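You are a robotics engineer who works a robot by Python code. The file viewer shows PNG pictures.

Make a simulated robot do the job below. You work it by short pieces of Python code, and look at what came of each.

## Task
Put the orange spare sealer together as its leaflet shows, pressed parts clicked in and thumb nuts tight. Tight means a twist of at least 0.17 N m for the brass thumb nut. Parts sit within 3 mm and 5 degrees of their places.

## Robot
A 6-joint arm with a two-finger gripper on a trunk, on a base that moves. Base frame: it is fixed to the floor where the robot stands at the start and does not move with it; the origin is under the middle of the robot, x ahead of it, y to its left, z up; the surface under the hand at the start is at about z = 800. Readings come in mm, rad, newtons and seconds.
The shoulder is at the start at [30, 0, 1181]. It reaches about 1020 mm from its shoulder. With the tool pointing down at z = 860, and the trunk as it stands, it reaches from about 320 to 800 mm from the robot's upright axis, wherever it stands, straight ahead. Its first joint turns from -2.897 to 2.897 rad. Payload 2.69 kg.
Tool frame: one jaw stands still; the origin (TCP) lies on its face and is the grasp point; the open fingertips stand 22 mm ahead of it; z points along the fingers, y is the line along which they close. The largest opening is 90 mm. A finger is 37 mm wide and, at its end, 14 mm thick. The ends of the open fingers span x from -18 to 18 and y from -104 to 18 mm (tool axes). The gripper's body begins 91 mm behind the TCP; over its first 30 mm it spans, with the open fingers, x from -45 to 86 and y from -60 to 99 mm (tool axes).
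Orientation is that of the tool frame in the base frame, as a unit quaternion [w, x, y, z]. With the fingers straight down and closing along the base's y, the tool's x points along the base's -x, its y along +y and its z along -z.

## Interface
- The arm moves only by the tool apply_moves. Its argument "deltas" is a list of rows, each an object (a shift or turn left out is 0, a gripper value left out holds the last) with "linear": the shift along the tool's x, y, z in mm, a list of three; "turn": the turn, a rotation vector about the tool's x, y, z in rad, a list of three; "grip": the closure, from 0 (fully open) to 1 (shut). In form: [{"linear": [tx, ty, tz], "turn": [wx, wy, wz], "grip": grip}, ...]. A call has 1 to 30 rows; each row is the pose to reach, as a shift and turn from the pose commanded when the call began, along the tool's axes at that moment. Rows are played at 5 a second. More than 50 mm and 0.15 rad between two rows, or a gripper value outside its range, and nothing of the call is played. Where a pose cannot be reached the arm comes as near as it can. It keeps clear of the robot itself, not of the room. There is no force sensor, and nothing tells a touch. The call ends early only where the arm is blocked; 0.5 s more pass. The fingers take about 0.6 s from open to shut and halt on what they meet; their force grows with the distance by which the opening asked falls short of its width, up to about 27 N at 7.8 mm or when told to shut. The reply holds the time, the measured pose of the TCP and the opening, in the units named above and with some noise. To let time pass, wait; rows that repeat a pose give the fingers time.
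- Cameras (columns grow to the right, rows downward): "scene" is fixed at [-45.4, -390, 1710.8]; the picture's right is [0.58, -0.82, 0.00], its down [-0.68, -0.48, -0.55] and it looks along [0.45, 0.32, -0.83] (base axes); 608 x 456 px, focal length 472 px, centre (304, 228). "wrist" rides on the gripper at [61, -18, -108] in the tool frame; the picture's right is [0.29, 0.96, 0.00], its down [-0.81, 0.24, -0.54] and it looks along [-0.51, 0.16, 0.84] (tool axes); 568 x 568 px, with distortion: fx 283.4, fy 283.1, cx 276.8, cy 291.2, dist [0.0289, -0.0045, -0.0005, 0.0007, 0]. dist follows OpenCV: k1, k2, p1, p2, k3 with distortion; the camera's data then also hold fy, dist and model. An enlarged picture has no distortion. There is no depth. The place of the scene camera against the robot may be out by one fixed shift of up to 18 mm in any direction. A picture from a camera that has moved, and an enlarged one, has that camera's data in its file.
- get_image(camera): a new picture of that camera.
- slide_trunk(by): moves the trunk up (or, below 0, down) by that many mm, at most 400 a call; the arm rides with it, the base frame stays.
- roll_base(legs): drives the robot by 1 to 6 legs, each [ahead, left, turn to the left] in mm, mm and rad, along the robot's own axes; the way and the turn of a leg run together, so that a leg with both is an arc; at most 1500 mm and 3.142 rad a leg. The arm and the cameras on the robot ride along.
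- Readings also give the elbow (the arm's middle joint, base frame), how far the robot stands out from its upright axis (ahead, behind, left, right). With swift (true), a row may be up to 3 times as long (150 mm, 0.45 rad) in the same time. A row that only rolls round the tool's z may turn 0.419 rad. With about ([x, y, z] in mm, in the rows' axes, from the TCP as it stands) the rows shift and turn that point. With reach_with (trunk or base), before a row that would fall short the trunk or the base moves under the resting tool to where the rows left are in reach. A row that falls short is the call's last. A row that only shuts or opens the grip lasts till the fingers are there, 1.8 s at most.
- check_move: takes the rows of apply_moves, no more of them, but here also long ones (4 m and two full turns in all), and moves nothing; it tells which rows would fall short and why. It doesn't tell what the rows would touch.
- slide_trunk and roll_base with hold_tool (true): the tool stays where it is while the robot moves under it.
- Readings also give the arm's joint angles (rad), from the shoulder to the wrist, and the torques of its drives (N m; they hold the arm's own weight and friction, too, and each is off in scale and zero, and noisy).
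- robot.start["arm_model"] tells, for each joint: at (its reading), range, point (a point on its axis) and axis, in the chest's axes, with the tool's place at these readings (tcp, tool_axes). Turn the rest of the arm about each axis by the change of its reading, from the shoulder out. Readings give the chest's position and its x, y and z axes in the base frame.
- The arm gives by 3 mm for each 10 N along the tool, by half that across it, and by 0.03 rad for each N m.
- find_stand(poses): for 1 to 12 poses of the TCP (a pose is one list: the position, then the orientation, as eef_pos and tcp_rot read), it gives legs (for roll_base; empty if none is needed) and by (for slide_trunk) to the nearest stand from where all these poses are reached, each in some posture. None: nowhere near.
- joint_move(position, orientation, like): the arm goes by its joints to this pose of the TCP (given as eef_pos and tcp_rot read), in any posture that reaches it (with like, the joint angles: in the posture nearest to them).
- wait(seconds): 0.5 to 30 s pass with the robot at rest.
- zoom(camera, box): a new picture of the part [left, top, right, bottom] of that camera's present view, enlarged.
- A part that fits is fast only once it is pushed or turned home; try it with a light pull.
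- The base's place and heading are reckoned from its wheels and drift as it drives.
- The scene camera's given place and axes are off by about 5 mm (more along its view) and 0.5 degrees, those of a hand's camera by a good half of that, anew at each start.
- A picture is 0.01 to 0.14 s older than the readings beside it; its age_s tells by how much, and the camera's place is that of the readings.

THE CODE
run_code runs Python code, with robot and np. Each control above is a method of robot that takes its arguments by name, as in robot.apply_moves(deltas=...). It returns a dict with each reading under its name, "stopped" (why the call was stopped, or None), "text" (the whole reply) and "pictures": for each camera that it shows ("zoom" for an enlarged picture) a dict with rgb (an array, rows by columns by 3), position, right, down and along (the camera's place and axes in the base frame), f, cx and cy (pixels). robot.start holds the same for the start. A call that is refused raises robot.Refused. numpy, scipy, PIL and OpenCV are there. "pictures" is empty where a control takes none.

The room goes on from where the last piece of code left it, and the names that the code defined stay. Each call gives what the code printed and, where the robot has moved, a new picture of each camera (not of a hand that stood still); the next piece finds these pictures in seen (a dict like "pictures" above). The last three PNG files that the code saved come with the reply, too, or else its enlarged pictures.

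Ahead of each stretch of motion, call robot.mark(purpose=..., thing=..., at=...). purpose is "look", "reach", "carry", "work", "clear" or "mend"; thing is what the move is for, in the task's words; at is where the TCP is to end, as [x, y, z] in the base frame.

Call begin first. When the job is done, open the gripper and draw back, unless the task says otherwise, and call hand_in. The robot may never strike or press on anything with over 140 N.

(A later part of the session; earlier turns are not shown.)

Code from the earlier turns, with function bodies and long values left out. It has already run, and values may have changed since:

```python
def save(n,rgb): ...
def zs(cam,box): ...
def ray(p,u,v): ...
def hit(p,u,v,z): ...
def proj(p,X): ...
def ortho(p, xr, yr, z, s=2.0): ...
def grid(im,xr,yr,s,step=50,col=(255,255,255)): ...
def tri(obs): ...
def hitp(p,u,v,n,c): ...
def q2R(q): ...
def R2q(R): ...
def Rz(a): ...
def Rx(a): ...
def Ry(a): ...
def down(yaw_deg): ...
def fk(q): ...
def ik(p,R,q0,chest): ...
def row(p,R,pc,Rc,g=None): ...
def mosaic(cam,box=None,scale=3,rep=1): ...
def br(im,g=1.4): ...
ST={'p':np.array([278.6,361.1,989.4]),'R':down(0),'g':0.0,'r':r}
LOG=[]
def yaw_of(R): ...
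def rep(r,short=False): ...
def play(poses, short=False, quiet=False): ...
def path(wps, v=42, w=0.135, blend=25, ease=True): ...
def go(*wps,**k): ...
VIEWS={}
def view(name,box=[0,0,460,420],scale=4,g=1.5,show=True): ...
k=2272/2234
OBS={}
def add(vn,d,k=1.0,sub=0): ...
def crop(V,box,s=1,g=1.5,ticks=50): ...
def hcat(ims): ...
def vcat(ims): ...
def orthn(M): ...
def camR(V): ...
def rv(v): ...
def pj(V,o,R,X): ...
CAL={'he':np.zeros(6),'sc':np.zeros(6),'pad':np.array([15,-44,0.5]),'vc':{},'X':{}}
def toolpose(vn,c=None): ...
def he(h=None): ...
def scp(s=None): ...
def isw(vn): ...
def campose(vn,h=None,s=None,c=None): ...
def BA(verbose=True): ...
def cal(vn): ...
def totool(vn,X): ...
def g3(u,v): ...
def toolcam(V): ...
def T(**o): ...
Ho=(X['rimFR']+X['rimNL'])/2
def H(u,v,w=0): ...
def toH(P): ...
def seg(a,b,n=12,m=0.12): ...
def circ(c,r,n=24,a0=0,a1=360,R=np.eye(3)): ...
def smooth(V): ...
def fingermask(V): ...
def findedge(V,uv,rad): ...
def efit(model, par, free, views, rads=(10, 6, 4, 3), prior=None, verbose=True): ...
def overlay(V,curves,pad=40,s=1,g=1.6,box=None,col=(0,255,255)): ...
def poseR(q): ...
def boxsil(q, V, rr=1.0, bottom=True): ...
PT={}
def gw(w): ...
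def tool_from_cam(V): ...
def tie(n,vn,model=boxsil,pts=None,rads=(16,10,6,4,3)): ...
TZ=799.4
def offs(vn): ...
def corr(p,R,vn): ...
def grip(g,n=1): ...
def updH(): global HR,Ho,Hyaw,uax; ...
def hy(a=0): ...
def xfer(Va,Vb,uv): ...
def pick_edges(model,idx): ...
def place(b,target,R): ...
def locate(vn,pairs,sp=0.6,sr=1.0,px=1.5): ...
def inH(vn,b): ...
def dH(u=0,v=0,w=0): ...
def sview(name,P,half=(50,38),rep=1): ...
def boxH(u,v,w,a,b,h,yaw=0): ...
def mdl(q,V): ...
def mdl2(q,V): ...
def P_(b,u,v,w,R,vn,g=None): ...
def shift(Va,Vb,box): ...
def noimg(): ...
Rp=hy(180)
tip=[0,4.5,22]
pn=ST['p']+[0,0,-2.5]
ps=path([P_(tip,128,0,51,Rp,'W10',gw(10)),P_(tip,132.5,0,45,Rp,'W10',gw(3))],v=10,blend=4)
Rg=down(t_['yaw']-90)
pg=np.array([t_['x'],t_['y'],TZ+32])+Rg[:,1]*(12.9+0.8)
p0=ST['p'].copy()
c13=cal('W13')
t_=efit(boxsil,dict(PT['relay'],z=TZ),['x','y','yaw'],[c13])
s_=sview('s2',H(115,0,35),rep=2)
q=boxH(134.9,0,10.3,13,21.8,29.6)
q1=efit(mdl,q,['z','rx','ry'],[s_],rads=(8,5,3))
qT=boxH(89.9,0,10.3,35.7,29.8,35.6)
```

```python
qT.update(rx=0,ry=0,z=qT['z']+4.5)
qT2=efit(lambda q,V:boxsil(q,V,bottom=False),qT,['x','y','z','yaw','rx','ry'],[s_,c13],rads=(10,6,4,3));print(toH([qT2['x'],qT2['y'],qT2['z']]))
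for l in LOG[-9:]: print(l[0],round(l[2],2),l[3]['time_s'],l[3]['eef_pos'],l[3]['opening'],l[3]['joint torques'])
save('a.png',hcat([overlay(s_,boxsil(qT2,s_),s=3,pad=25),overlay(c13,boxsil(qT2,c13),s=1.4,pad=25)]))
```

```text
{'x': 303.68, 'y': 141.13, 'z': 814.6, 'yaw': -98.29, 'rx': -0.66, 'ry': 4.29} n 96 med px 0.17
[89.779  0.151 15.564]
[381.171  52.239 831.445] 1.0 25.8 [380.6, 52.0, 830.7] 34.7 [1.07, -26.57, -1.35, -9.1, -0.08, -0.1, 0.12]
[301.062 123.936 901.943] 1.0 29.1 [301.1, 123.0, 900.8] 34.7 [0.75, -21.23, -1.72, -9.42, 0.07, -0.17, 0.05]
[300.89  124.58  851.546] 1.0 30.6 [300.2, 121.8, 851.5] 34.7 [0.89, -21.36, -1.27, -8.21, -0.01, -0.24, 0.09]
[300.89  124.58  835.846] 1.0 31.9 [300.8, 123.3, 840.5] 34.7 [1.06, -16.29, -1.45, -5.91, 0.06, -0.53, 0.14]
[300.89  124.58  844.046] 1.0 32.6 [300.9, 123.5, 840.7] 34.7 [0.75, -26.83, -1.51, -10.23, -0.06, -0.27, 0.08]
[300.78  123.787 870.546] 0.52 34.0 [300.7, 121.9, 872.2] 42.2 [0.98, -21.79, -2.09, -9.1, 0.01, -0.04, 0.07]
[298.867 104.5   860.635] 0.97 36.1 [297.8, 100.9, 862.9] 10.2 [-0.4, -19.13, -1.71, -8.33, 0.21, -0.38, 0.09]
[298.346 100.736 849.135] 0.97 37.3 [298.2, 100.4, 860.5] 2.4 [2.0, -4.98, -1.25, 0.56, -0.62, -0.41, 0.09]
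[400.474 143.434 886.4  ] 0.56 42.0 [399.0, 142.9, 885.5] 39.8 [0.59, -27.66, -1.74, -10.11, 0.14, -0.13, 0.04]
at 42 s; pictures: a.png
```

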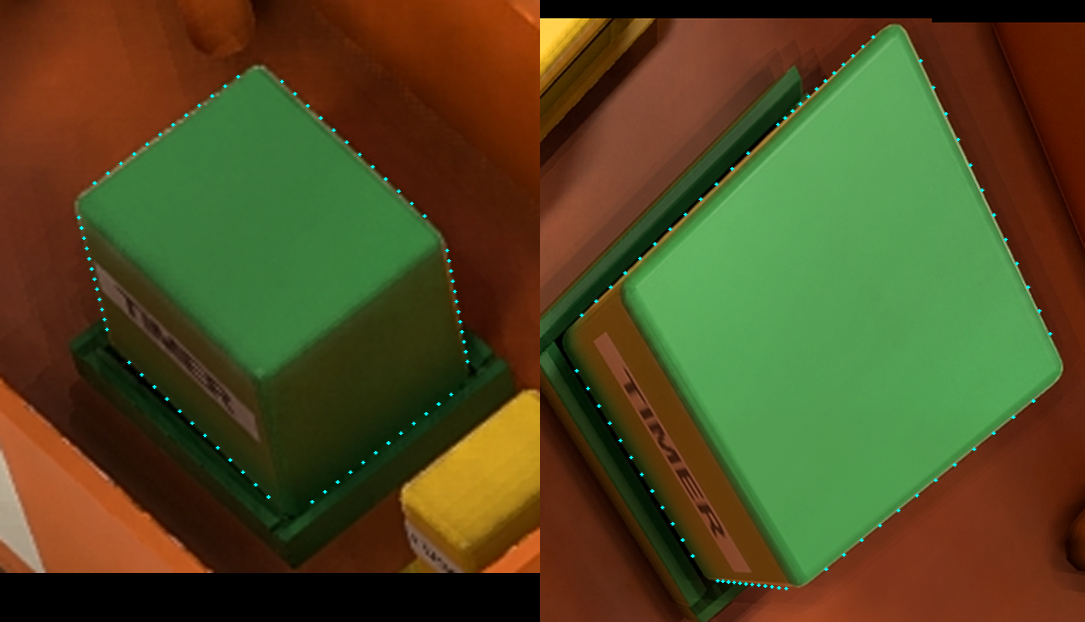

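```python
TZ=799.2
Rg=down(113.8-90);pg=np.array([t_['x'],t_['y'],TZ+32.5])+Rg[:,1]*(12.9+0.9)
pg,Rg=corr(pg,Rg,'W13')
ps=path([(pg+Rg[:,1]*2+[0,0,10],Rg,gw(38)),(pg,Rg,gw(34))],v=26,blend=6)
play(ps+[(pg,Rg,1.0)])
assert 22<ST['r']['opening']<27
Rp=hy(0);bR=[0,-12.8,32.5]
pp=place(bR,H(-121.0,0,72),Rp)
robot.mark(purpose='carry',thing='blue relay',at=place(bR,H(-122,0,10.5),Rp).tolist())
go((ST['p']+[0,0,80],None,None),(pp+[25,-25,18],hy(4),None),(pp,Rp,None),blend=22)
V=view('W14',[130,100,430,370],scale=4,g=1.7)
```

```text
t 43.7 pos [400.1 140.1 831.5] err [-2.212 -0.702 -0.155] rot err mrad [ 2. -1.  0.] yaw 24.13 open 24.9 stop None
   q [-0.267, 0.609, 0.0, 1.866, 0.002, 0.661, -0.155] tau [0.48, -28.41, -1.61, -9.29, 0.02, -0.08, 0.08] chest [-137.4, 0.7, 1031.5]
t 46.1 pos [332.  363.7 903.1] err [-2.206  1.087 -0.439] rot err mrad [-4. -2.  2.] yaw -7.80 open 24.9 stop None
   q [-0.686, 0.578, 0.0, 1.676, -0.005, 0.887, 0.827] tau [1.33, -29.44, -1.67, -10.73, 0.09, -0.18, 0.09] chest [-137.8, 1.2, 1031.2]
at 46 s; pictures: scene, wrist, W14.png
```

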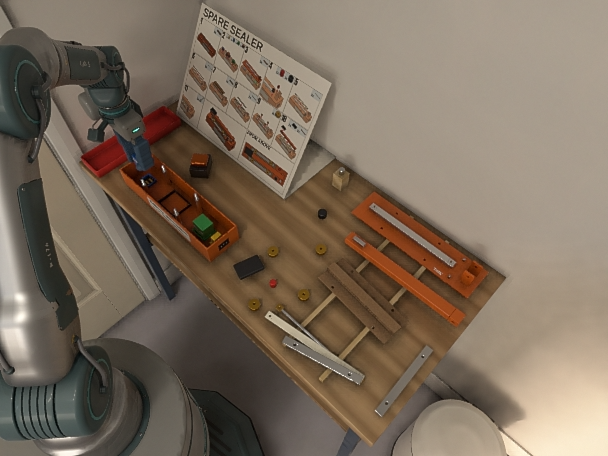

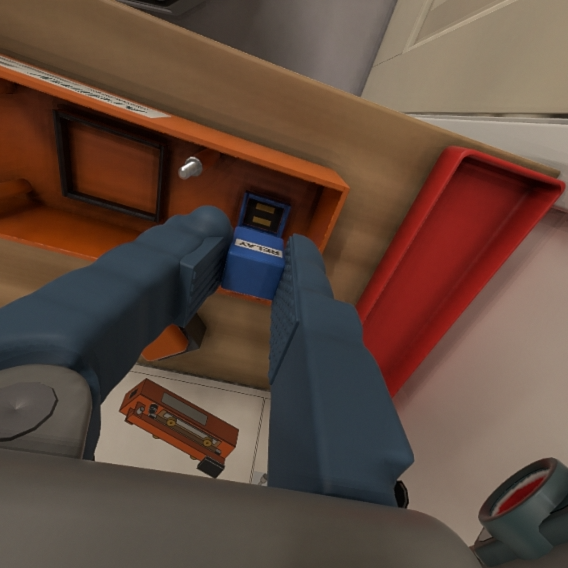

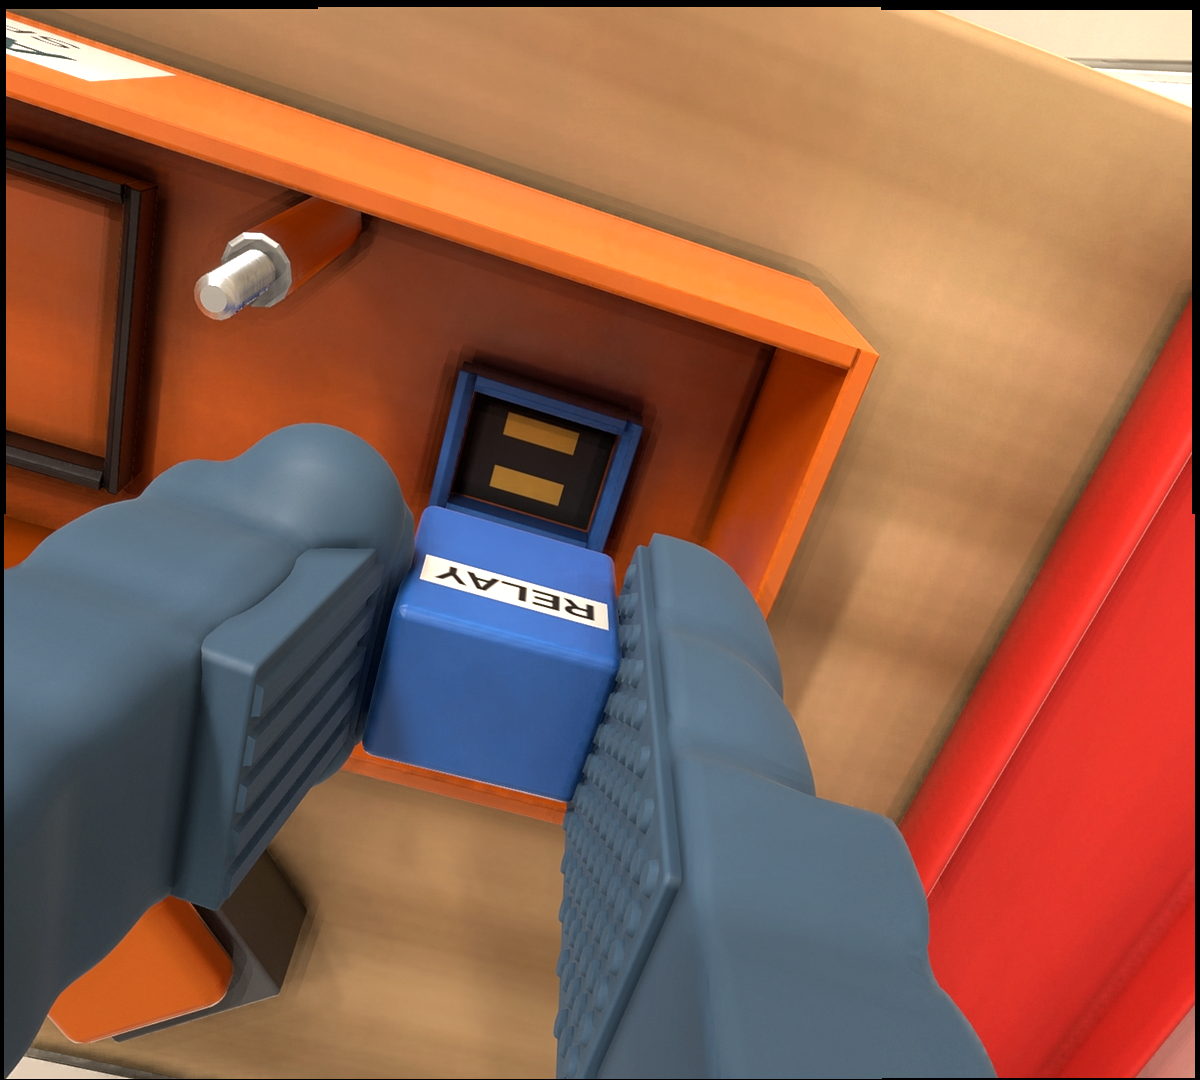

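```python
add('W14',{'bN+-':(508,412),'bN--':(579,433),'bN-+':(572,456),'bN++':(502,434),'bF+-':(495,464),'bF--':(564,485),'bF-+':(558,506),'bF++':(489,485)},1,4)
add('W14',{'rimNL':(879,355),'sNL':(213,300)});BA(False);updH();print(CAL['he'],CAL['vc']['W14'])
tv=toolcam(VIEWS['W14'])
qt=efit(boxsil,dict(x=0,y=-12.9,z=32,yaw=90,rx=180,ry=0,a=25.7,b=19.9,h=31.7),['x','y','z','yaw'],[tv],rads=(10,6,4,3),prior={'z':1})
save('a.png',overlay(tv,boxsil(qt,tv),s=1.5))
assert abs(qt['x'])<2.5 and abs(qt['y']+12.9)<0.8 and abs(qt['z']-32)<2 and abs(qt['yaw']-90)<1.5
bR=[qt['x'],qt['y'],qt['z']];Rp=hy(0)
ub=toH(np.mean([CAL['X'][n] for n in CAL['X'] if n[:2] in('bF','bN')],0));print(ub)
play(path([P_(bR,ub[0]+0.5,0,40,Rp,'W14'),P_(bR,ub[0],0,20,Rp,'W14')],v=20,blend=5),short=True)
robot.mark(purpose='work',thing='blue relay: press home, light pull',at=place(bR,H(ub[0],0,10.5),Rp).tolist())
go(P_(bR,ub[0],0,10.3-6,Rp,'W14'),v=5)
Va=view('tmpa',[190,170,332,312],scale=4,show=False)
print('bottom w',inH('tmpa',bR))
```

```text
211.84580671844148 809.531678711558 809.5468045482888
[315.825 230.086 799.039] -97.87757932656096
[ 1.702 -1.759 -2.4    3.155 -0.561 -1.193] [ 0.036 -0.032 -0.053  0.019 -0.205 -0.123]
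{'x': 1.28, 'y': -12.79, 'z': 29.01, 'yaw': 89.89} n 39 med px 0.22
Traceback (most recent call last):
  File "code40", line 7, in <module>
    assert abs(qt['x'])<2.5 and abs(qt['y']+12.9)<0.8 and abs(qt['z']-32)<2 and abs(qt['yaw']-90)<1.5
           ^^^^^^^^^^^^^^^^^^^^^^^^^^^^^^^^^^^^^^^^^^^^^^^^^^^^^^^^^^^^^^^^^^^^^^^^^^^^^^^^^^^^^^^^^^
AssertionError
at 46 s; pictures: a.png
```

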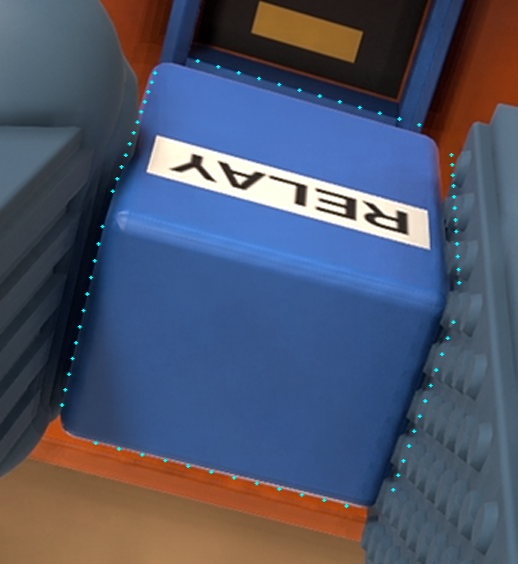

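```python
tv['_m']=np.zeros(tv['rgb'].shape[:2],np.uint8)
qt=efit(boxsil,dict(x=-0.3,y=-12.9,z=32,yaw=90,rx=180,ry=0,a=25.7,b=19.9,h=31.7),['x','y','z','yaw'],[tv],rads=(6,4,3),prior={'z':0.3})
save('a.png',overlay(tv,boxsil(qt,tv),s=1.5))
```

```text
{'x': -0.65, 'y': -12.96, 'z': 31.96, 'yaw': 89.86} n 73 med px 0.45
at 46 s; pictures: a.png
```

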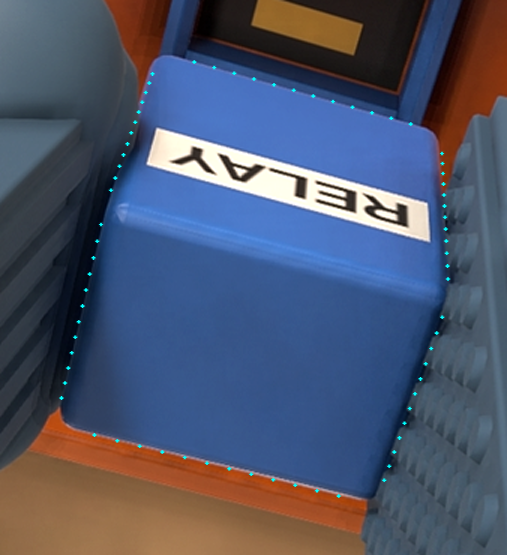

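```python
bR=[qt['x'],qt['y'],qt['z']];Rp=hy(0)
ub=toH(np.mean([CAL['X'][n] for n in CAL['X'] if n[:2] in('bF','bN')],0));print(ub)
play(path([P_(bR,ub[0]+0.5,0,40,Rp,'W14'),P_(bR,ub[0],0,20,Rp,'W14')],v=20,blend=5),short=True)
robot.mark(purpose='work',thing='blue relay: press home, light pull',at=place(bR,H(ub[0],0,10.5),Rp).tolist())
go(P_(bR,ub[0],0,10.3-6.5,Rp,'W14'),v=5)
Va=view('tmpa',[190,170,332,312],scale=4,show=False)
print('bottom w',inH('tmpa',bR))
if inH('tmpa',bR)[2]<12:
    go((ST['p']+[0,0,6.5+2.3],None,None),v=6)
    Vb=view('tmpb',[190,170,332,312],scale=4,show=False)
    print('socket',shift(Va,Vb,[150,130,430,240]),'relay',shift(Va,Vb,[170,260,380,360]))
save('a.png',hcat([br(Va['rgb'],1.7),br(VIEWS.get('tmpb',Va)['rgb'],1.7)]))
```

```text
[-121.923    0.      10.508]
t 47.6 pos [332.9 361.7 849.2] err [-2.191 -1.685 -1.148] rot err mrad [ 1. -3.  1.] yaw -7.80 open 24.9 stop None
t 48.7 pos [333.5 363.6 841.9] err [-1.591  0.215  7.752] rot err mrad [ 3. -3. -1.] yaw -7.91 open 24.9 stop None
   q [-0.682, 0.674, 0.0, 1.705, 0.007, 0.756, 0.817] tau [2.03, -21.02, -1.34, -7.96, -0.46, -0.81, 0.14] chest [-139.5, 1.0, 1030.7]
bottom w [-121.599   -0.325   10.843]
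t 49.5 pos [333.6 363.5 841.9] err [-1.491  0.115 -1.048] rot err mrad [ 3. -1. -1.] yaw -7.91 open 24.9 stop None
   q [-0.681, 0.668, 0.0, 1.71, 0.012, 0.756, 0.812] tau [2.09, -33.53, -1.39, -11.27, -0.29, -0.37, -0.01] chest [-138.5, 2.2, 1031.4]
socket [-0.2  -1.92] relay [0.21 0.12]
at 50 s; pictures: scene, wrist, a.png
```

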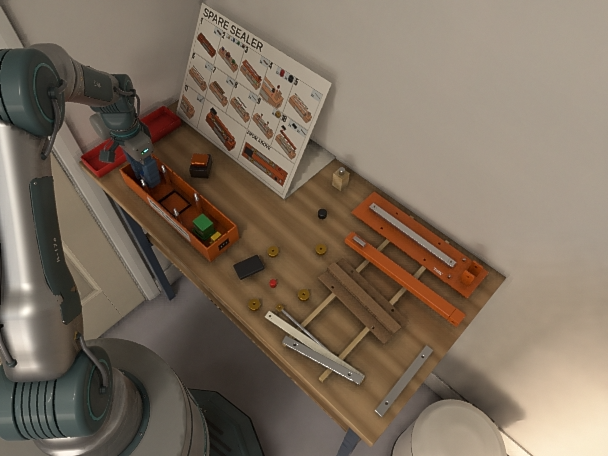

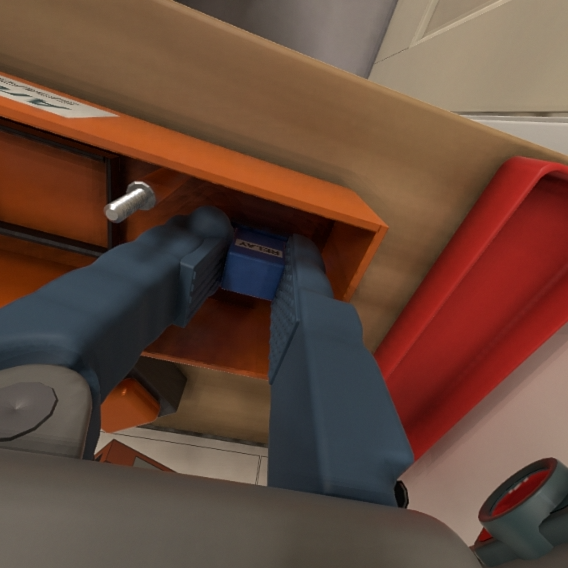

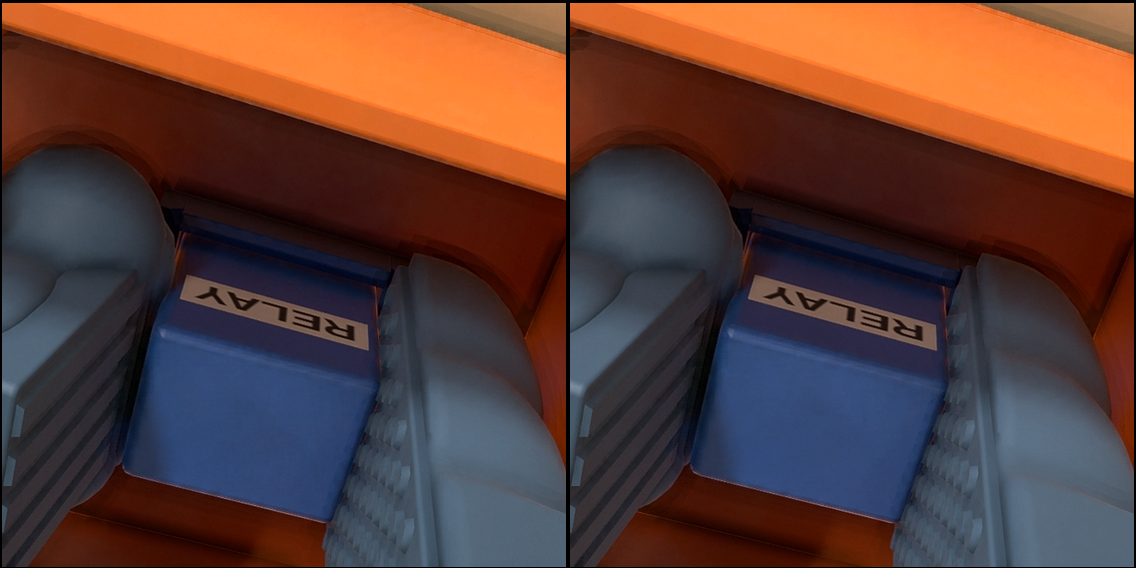

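```python
robot.mark(purpose='clear',thing='blue relay',at=(ST['p']+[0,0,70]).tolist())
grip(gw(33))
print([T(W0=a,W1=b,T1=c)[0] for a,b,c in [((901,560),(713,910),(536,240)),((777,593),(576,940),(640,249))]],T(W0=(913,553),W1=(742,861),T1=(547,283))[0],T(W0=(949,733),W1=(788,1058))[0],T(W0=(860,668),W1=(673,1015),T1=(598,172))[0])
noimg()
```

```text
t 50.1 pos [334.1 363.7 842.5] err [-0.991  0.315 -0.448] rot err mrad [ 3. -1. -1.] yaw -7.91 open 33.1 stop None
[array([407.798, 282.981, 828.127]), array([429.635, 245.829, 827.616])] [407.352 283.211 800.783] [455.606 310.632 827.788] [441.939 278.123 838.852]
at 50 s; pictures: scene, wrist, z.png
```

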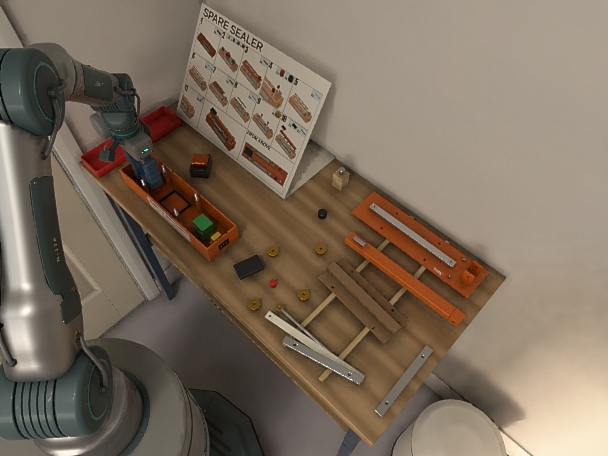

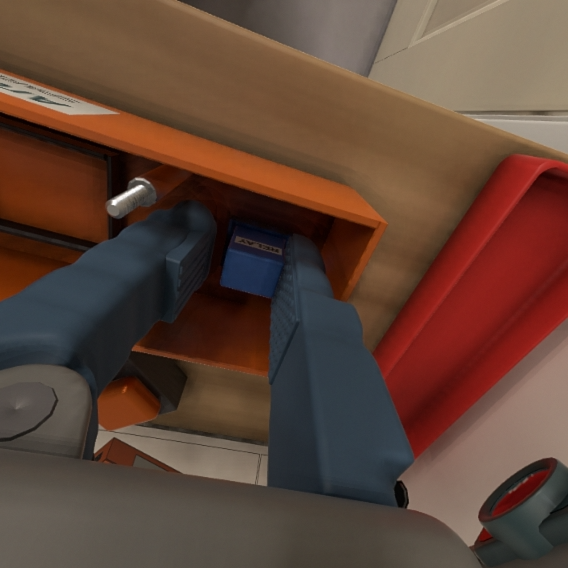

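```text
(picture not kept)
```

```python
def trsil(q,V):
    out=[]
    for c in boxsil(q,V,rr=0.6): out.append(c)
    return out
PT['trafo']=efit(trsil,dict(x=442.5,y=278.2,z=TZ,yaw=30,a=56,b=44,h=28.6),['x','y','yaw','a','b','h'],[cal('W0'),cal('W1'),cal('T1')],rads=(6,4,3))
t_=PT['trafo'];Rg=down(t_['yaw']+90);pg=np.array([t_['x'],t_['y'],TZ+31.5])+Rg[:,1]*(28+0.8)
p0=ST['p'].copy()
play(path([(p0+dH(-1.2,0,6),None,None),(p0+dH(-1.2,0,66),None,None)],v=30,blend=3)[:-1]+[],quiet=True) if False else None
robot.mark(purpose='reach',thing='transformer',at=pg.tolist())
go((p0+dH(-1.2,0,5),None,None),(p0+dH(-1.2,0,72),None,None),(pg+Rg[:,1]*3+[0,0,68],Rg,gw(68)),blend=10,w=0.145)
V=view('W15',[60,100,568,400],scale=3,g=1.6)
```

```text
{'x': 442.21, 'y': 278.28, 'yaw': 30.3, 'a': 55.05, 'b': 43.42, 'h': 29.52} n 208 med px 0.38
t 54.5 pos [414.9 262.3 898.3] err [ 0.144  0.06  -0.4  ] rot err mrad [-2. -3.  4.] yaw 120.51 open 67.7 stop None
   q [-0.463, 0.611, 0.0, 1.632, -0.003, 0.894, -1.635] tau [0.79, -30.74, -1.31, -10.45, 0.06, -0.23, 0.13] chest [-137.5, 2.4, 1030.7]
at 54 s; pictures: scene, wrist, W15.png
```

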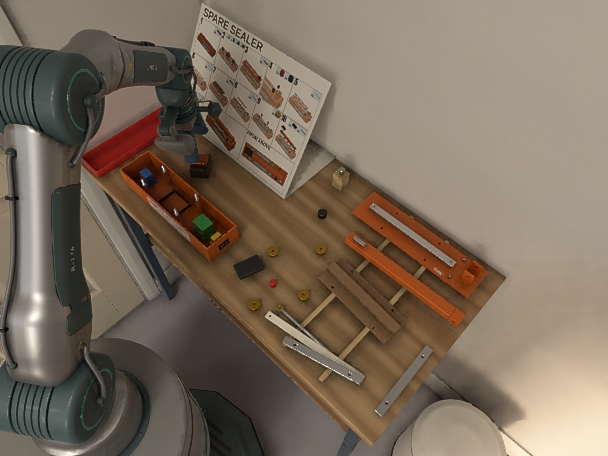

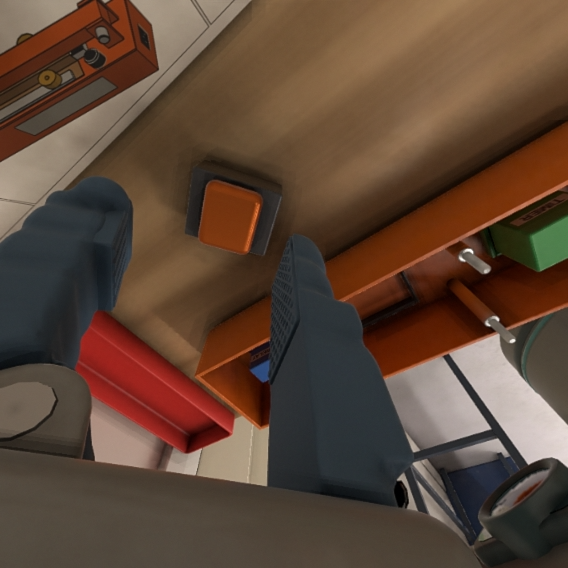

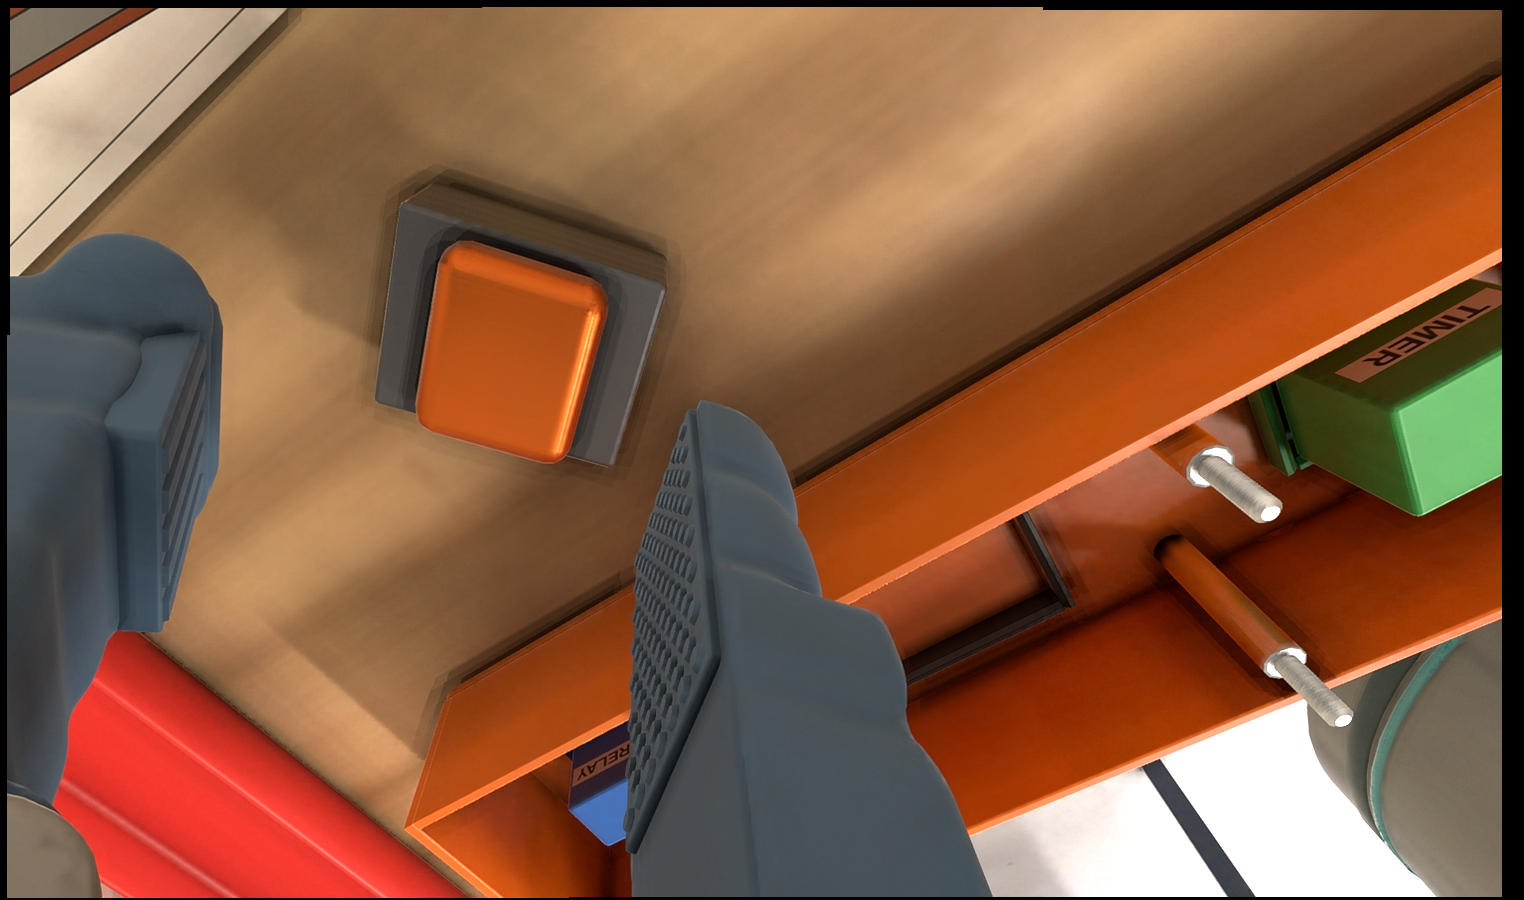

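```python
add('W15',{'sFR':(1271,513),'sNR':(1343,720),'rimFL':(405,829)});BA(False);updH();print(CAL['he'],CAL['vc']['W15'])
c15=cal('W15');c15['_m']=np.zeros(c15['rgb'].shape[:2],np.uint8)
t_=PT['trafo']=efit(trsil,PT['trafo'],['x','y','yaw','a','b','h'],[cal('W0'),cal('W1'),cal('T1'),c15],rads=(5,4,3))
s_=sview('s3',H(-122,0,35),rep=1);qR=boxH(-121.9,0,10.3,25.7,19.9,31.7)
save('a.png',hcat([overlay(c15,trsil(t_,c15),s=1.5),overlay(s_,boxsil(qR,s_),s=3.5,pad=25),overlay(c15,boxsil(qR,c15),s=2,pad=25)]))
```

```text
211.87843469811864 809.5940678577348 809.5035742041005
[315.815 230.105 799.049] -97.87200046800392
[ 1.708 -1.688 -2.464  3.561 -0.469 -1.397] [-0.012 -0.238 -0.141  0.09  -0.044  0.264]
{'x': 442.55, 'y': 278.54, 'yaw': 30.17, 'a': 54.84, 'b': 43.41, 'h': 29.57} n 275 med px 0.70
at 54 s; pictures: a.png
```

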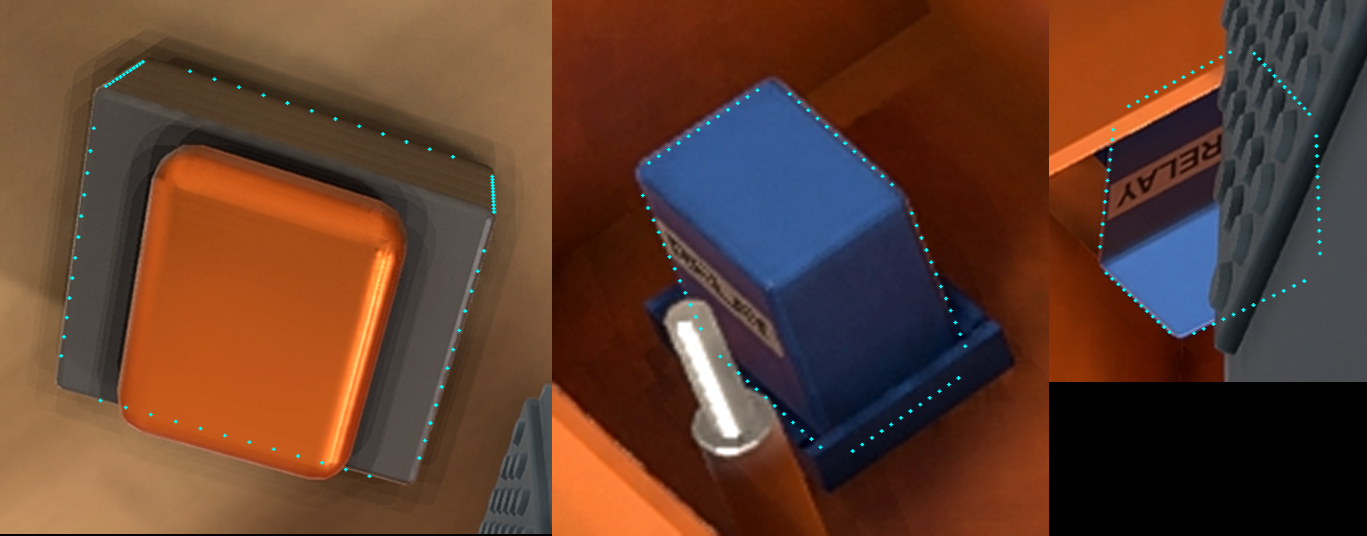

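```python
Rg=down(t_['yaw']+90);pg=np.array([t_['x'],t_['y'],TZ+32])+Rg[:,1]*(27.8+0.9)
pg,Rg=corr(pg,Rg,'W15')
ps=path([(pg+Rg[:,1]*2+[0,0,10],Rg,gw(66)),(pg,Rg,gw(63))],v=26,blend=6)
play(ps+[(pg,Rg,1.0)])
assert 52<ST['r']['opening']<57
Rp=hy(180);bX=[0,-27.7,32]
robot.mark(purpose='carry',thing='transformer',at=place(bX,H(-20,0,10.5),Rp).tolist())
pp=place(bX,H(-20,0,68),Rp)
go((ST['p']+[0,0,90],None,None),(pp+[12,5,22],hy(178),None),(pp,Rp,None),blend=18,v=36)
V=view('W16',[60,100,400,370],scale=4,g=1.9)
```

```text
t 56.9 pos [417.6 264.  830.4] err [-0.162 -0.058 -0.389] rot err mrad [-1. -5.  4.] yaw 120.25 open 55.4 stop None
   q [-0.463, 0.717, 0.0, 1.649, 0.002, 0.771, -1.637] tau [0.59, -30.73, -2.04, -10.39, 0.03, 0.05, 0.14] chest [-137.5, 2.2, 1030.7]
t 59.7 pos [313.4 221.6 898.8] err [-1.36  -0.877 -0.249] rot err mrad [0. 4. 7.] yaw 172.55 open 55.4 stop None
   q [-0.48, 0.401, 0.0, 2.004, 0.002, 0.737, -2.529] tau [0.92, -27.86, -1.46, -12.17, 0.21, -0.12, 0.12] chest [-137.5, 2.3, 1030.6]
at 60 s; pictures: scene, wrist, W16.png
```

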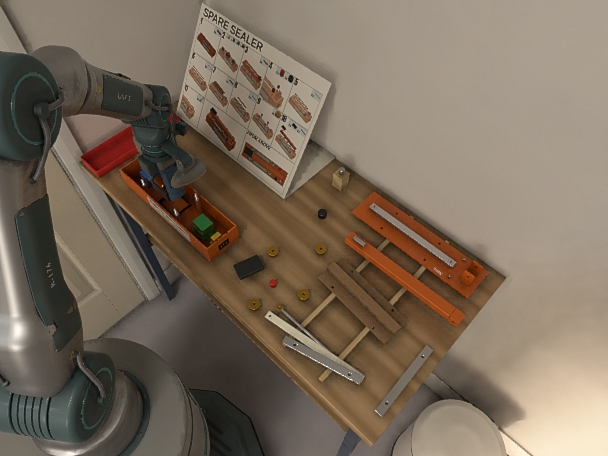

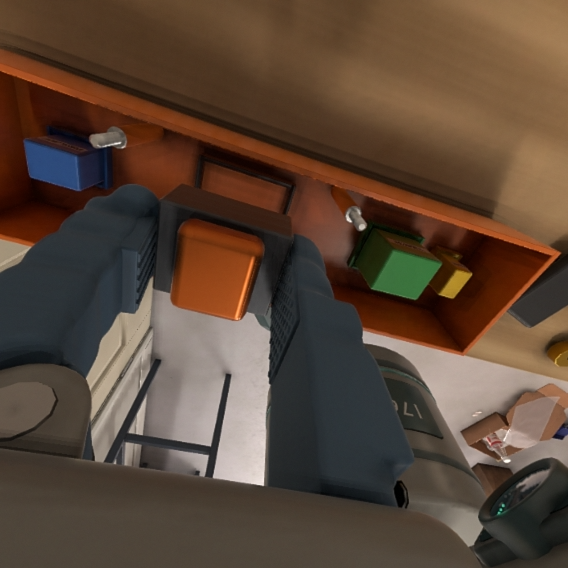

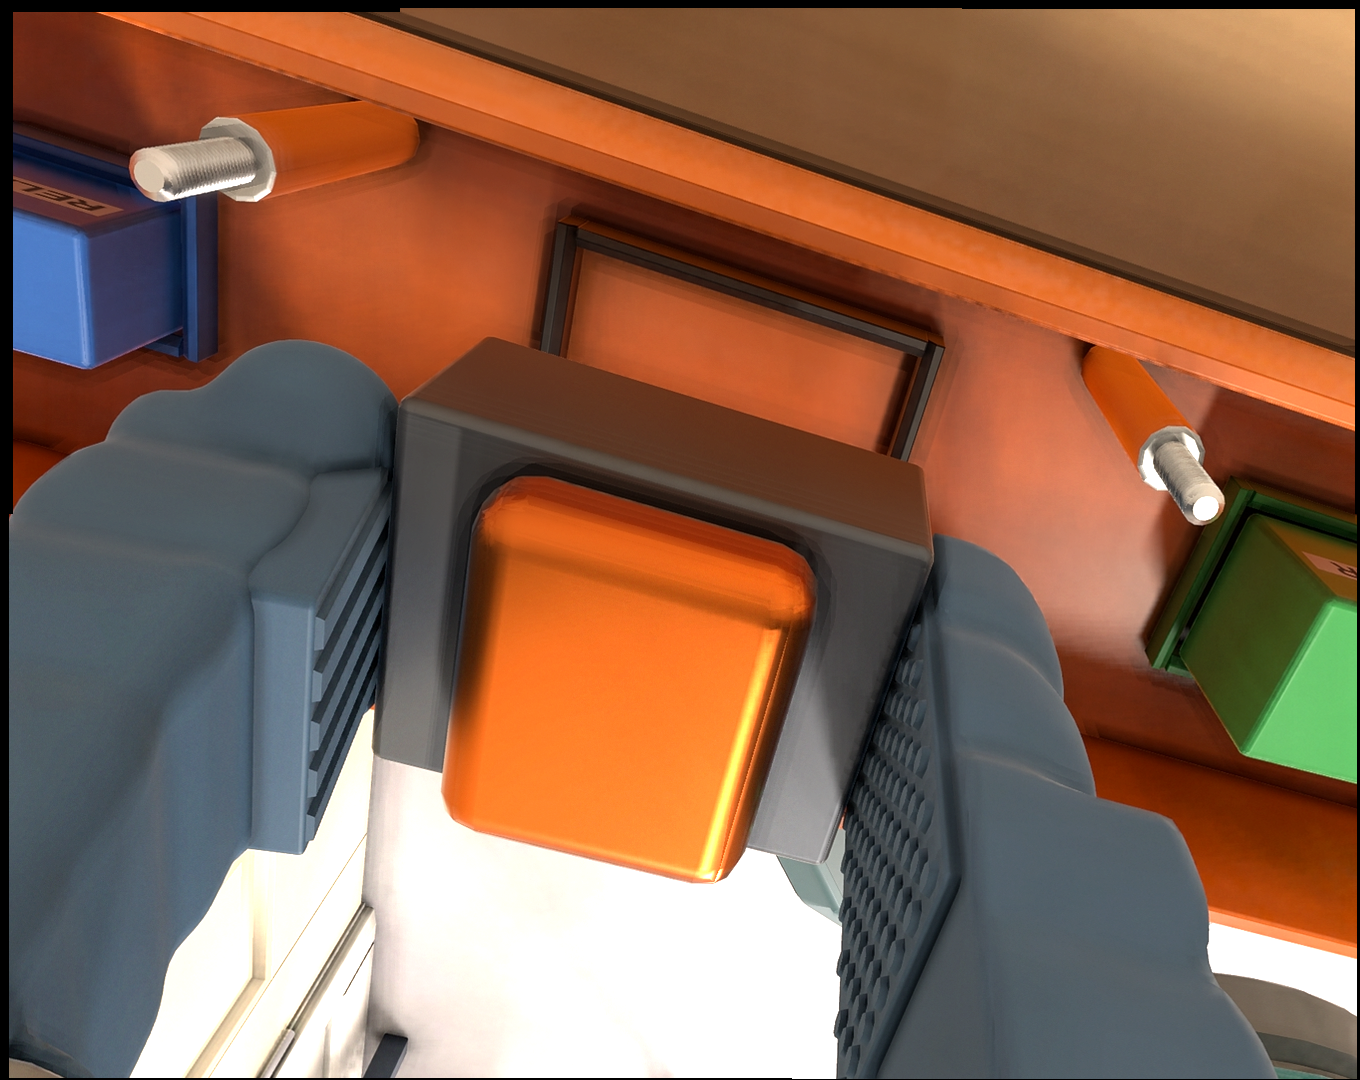

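```python
add('W16',{'sFL':(149,177),'sFR':(1205,508),'kFL':(556,222),'kFR':(945,349)})
add('W13',{'kFL':(992,871),'kNL':(1211,745),'kNR':(1116,537)});add('W0',{'kFL':(926,343),'kFR':(726,236),'kNL':(988,142)});add('W1',{'kFL':(735,696),'kFR':(485,595)});add('W2',{'kFL':(1497,976),'kFR':(1360,782),'kNL':(1685,851),'kNR':(1573,650)},k)
BA(False);updH();print(CAL['he'],CAL['vc']['W16'])
for n in ['kFL','kFR','kNL','kNR','sFL','sFR','sNL','sNR','rimFL','rimFR','rimNL']: print(n,toH(CAL['X'][n]))
tv=toolcam(VIEWS['W16']);tv['_m']=np.zeros(tv['rgb'].shape[:2],np.uint8)
qt=efit(trsil,dict(x=0,y=-27.8,z=31.8,yaw=90,rx=180,ry=0,a=55.8,b=43.8,h=29.8),['x','y','z','yaw','a','b'],[tv],rads=(8,6,4,3),prior={'z':0.3})
save('a.png',overlay(tv,trsil(qt,tv),s=1.2,g=2))
```

```text
211.8269665896256 809.587865709932 809.6056506251108
[315.759 230.052 799.097] -97.86105613571902
[ 1.685 -1.769 -2.454  3.305 -0.292 -1.636] [ 0.244  0.341 -0.214 -0.016 -0.109 -0.015]
kFL [-51.732  25.432  17.555]
kFR [12.104 25.689 16.45 ]
kNL [-51.774 -26.011  17.703]
kNR [  5.812 -27.352  13.506]
sFL [-80.153  28.93   78.258]
sFR [39.906 29.18  78.995]
sNL [-79.858 -28.79   79.112]
sNR [ 40.064 -29.02   78.867]
rimFL [-159.92    42.272   59.956]
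rimFR [159.689  42.49   60.455]
rimNL [-159.811  -42.365   60.252]
{'x': 3.55, 'y': -27.74, 'z': 25.46, 'yaw': 90.03, 'a': 52.45, 'b': 40.26} n 64 med px 0.41
at 60 s; pictures: a.png
```

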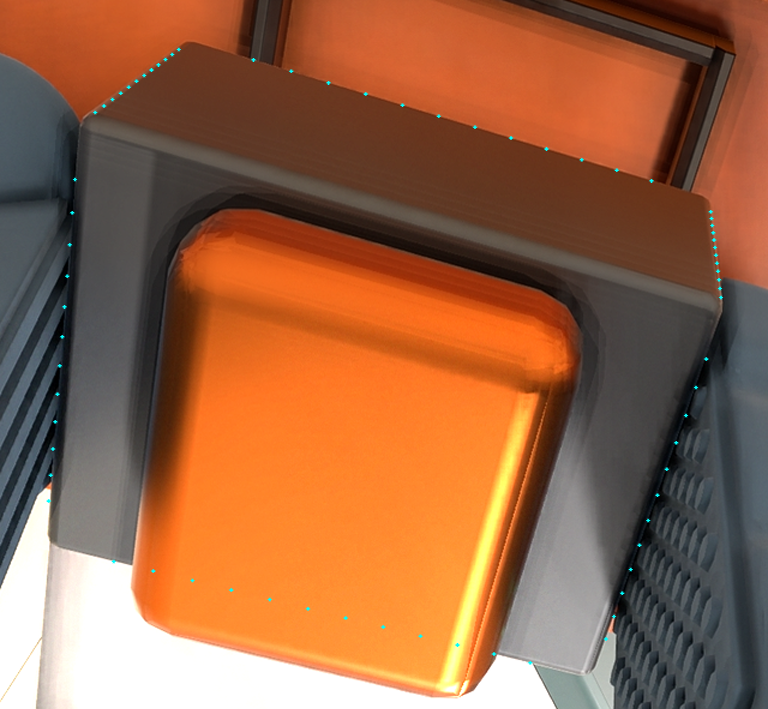

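```python
del OBS['kNR'];del CAL['X']['kNR']
def trs2(q,V):
    c=boxsil(q,V,rr=0.8);out=[]
    for e in c:
        if e[:,0].mean()<q.get('_vis',q)['x']-15 and abs(e[0,1]-e[-1,1])>20:
            a,b=e[0]+(e[0]-e[-1])*0.13,e[-1]+(e[-1]-e[0])*0.13
            out+= [seg(a,b,5,0)*0+np.linspace(a,a+(b-a)*0.1,5),np.linspace(b,b+(a-b)*0.1,5)]
        else: out.append(e)
    return out
q0=dict(x=0,y=-27.8,z=31.7,yaw=90,rx=180,ry=0,a=56,b=44,h=28)
qt=efit(trs2,q0,['x','y','yaw','h'],[tv],rads=(12,8,4,3))
qt2=efit(trs2,qt,['x','y','z','yaw','h','rx','ry'],[tv],rads=(4,3))
save('a.png',hcat([overlay(tv,trs2(qt,tv),s=1.1,g=2),overlay(tv,trs2(qt2,tv),s=1.1,g=2)]))
```

```text
{'x': -0.11, 'y': -28.27, 'yaw': 90.08, 'h': 28.88} n 70 med px 1.36
{'x': -0.86, 'y': -28.3, 'z': 34.0, 'yaw': 90.05, 'h': 30.66, 'rx': 179.08, 'ry': -0.1} n 70 med px 0.68
at 60 s; pictures: a.png
```

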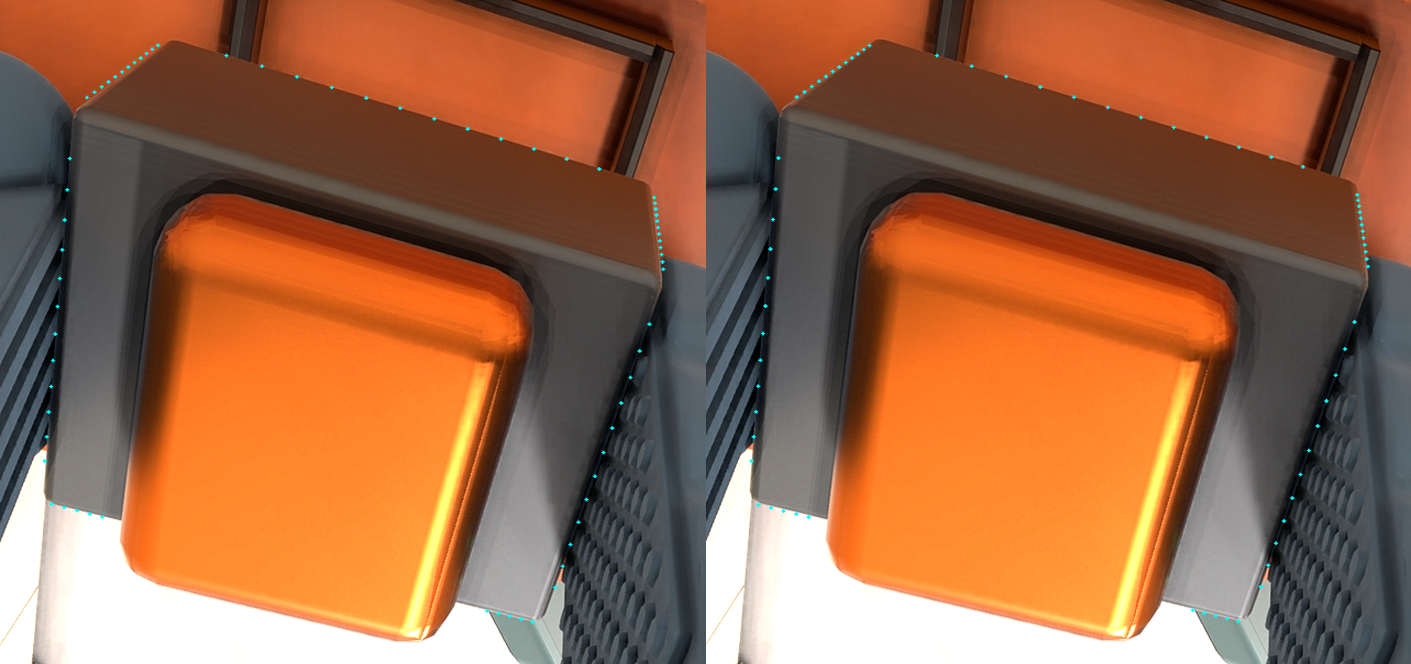

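```python
bX=[-0.3,-28.2,32];Rp=hy(180)
play(path([P_(bX,-19.9,0,20,Rp,'W16')],v=18,blend=5),short=True)
robot.mark(purpose='work',thing='transformer: press home, light pull',at=place(bX,H(-20,0,10.5),Rp).tolist())
go(P_(bX,-19.9,0,10.3-7,Rp,'W16'),v=5)
Va=view('tmpa',[150,140,322,312],scale=3,show=False)
print('bottom w',inH('tmpa',bX))
Vb=Va
if inH('tmpa',bX)[2]<12:
    go((ST['p']+[0,0,7+2.3],None,None),v=6)
    Vb=view('tmpb',[150,140,322,312],scale=3,show=False)
    print('socket',shift(Va,Vb,[60,20,500,170]),'part',shift(Va,Vb,[70,230,380,400]))
save('a.png',hcat([br(Va['rgb'],1.9),br(Vb['rgb'],1.9)]))
```

```text
t 61.1 pos [314.8 222.3 851.6] err [-1.064 -0.251  0.441] rot err mrad [-2. -0.  6.] yaw 172.20 open 55.4 stop None
t 62.2 pos [315.6 222.6 840.9] err [-0.264  0.049  6.441] rot err mrad [2. 5. 6.] yaw 172.20 open 55.4 stop None
   q [-0.478, 0.511, 0.0, 2.026, 0.003, 0.6, -2.529] tau [1.74, -19.78, -1.33, -8.08, -0.17, -0.75, 0.1] chest [-139.5, 1.7, 1031.2]
bottom w [-21.423   0.589  10.304]
t 63.3 pos [315.2 221.7 843.2] err [-0.664 -0.851 -0.559] rot err mrad [-0. -3.  6.] yaw 172.20 open 55.4 stop None
   q [-0.482, 0.501, 0.0, 2.032, -0.003, 0.604, -2.52] tau [0.53, -28.61, -1.36, -10.87, 0.11, -0.17, 0.08] chest [-137.2, 1.7, 1030.2]
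socket [  2.81 -10.98] part [ 0.02 -0.02]
at 63 s; pictures: scene, wrist, a.png
```

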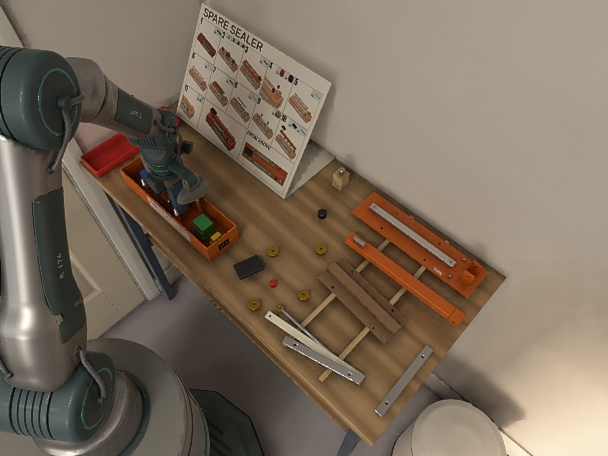

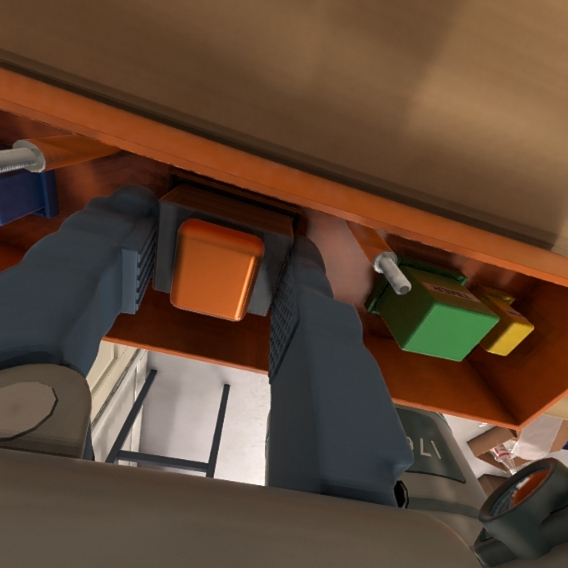

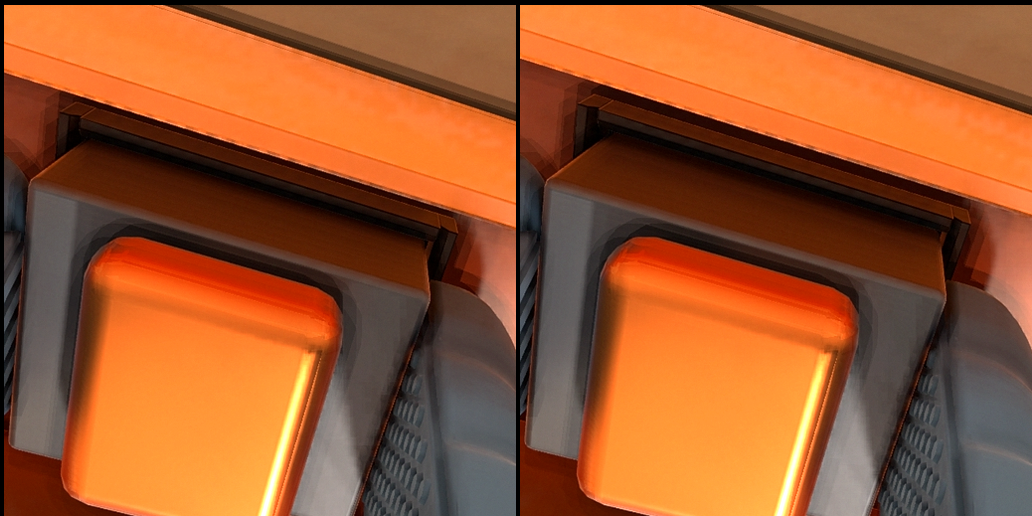

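```python
pz=ST['p'].copy()
go((pz+[0,0,-2.3-12],None,None),v=7)
Va=view('tmpa',[150,140,322,312],scale=3,show=False)
go((pz+[0,0,-0.3],None,None),v=7)
Vb=view('tmpb',[150,140,322,312],scale=3,show=False)
print('socket',shift(Va,Vb,[60,20,500,170]),'part',shift(Va,Vb,[70,230,380,400]))
save('a.png',hcat([br(Va['rgb'],1.9),br(Vb['rgb'],1.9)]))
```

```text
t 64.3 pos [316.  221.1 842.1] err [ 0.136 -1.451 12.641] rot err mrad [6. 1. 8.] yaw 172.32 open 55.4 stop None
   q [-0.478, 0.513, 0.0, 2.026, 0.007, 0.597, -2.534] tau [0.99, -13.23, -1.35, -6.06, 0.18, -1.24, 0.14] chest [-139.7, -0.3, 1031.4]
t 65.5 pos [314.8 222.6 842.4] err [-1.064  0.049 -1.059] rot err mrad [-2.  4.  8.] yaw 172.32 open 55.4 stop None
   q [-0.478, 0.504, 0.0, 2.03, 0.0, 0.606, -2.527] tau [1.47, -29.99, -0.99, -11.64, -0.11, -0.5, 0.11] chest [-138.6, 1.3, 1031.5]
socket [ 0.51 -2.29] part [-0.04  0.15]
at 66 s; pictures: scene, wrist, a.png
```

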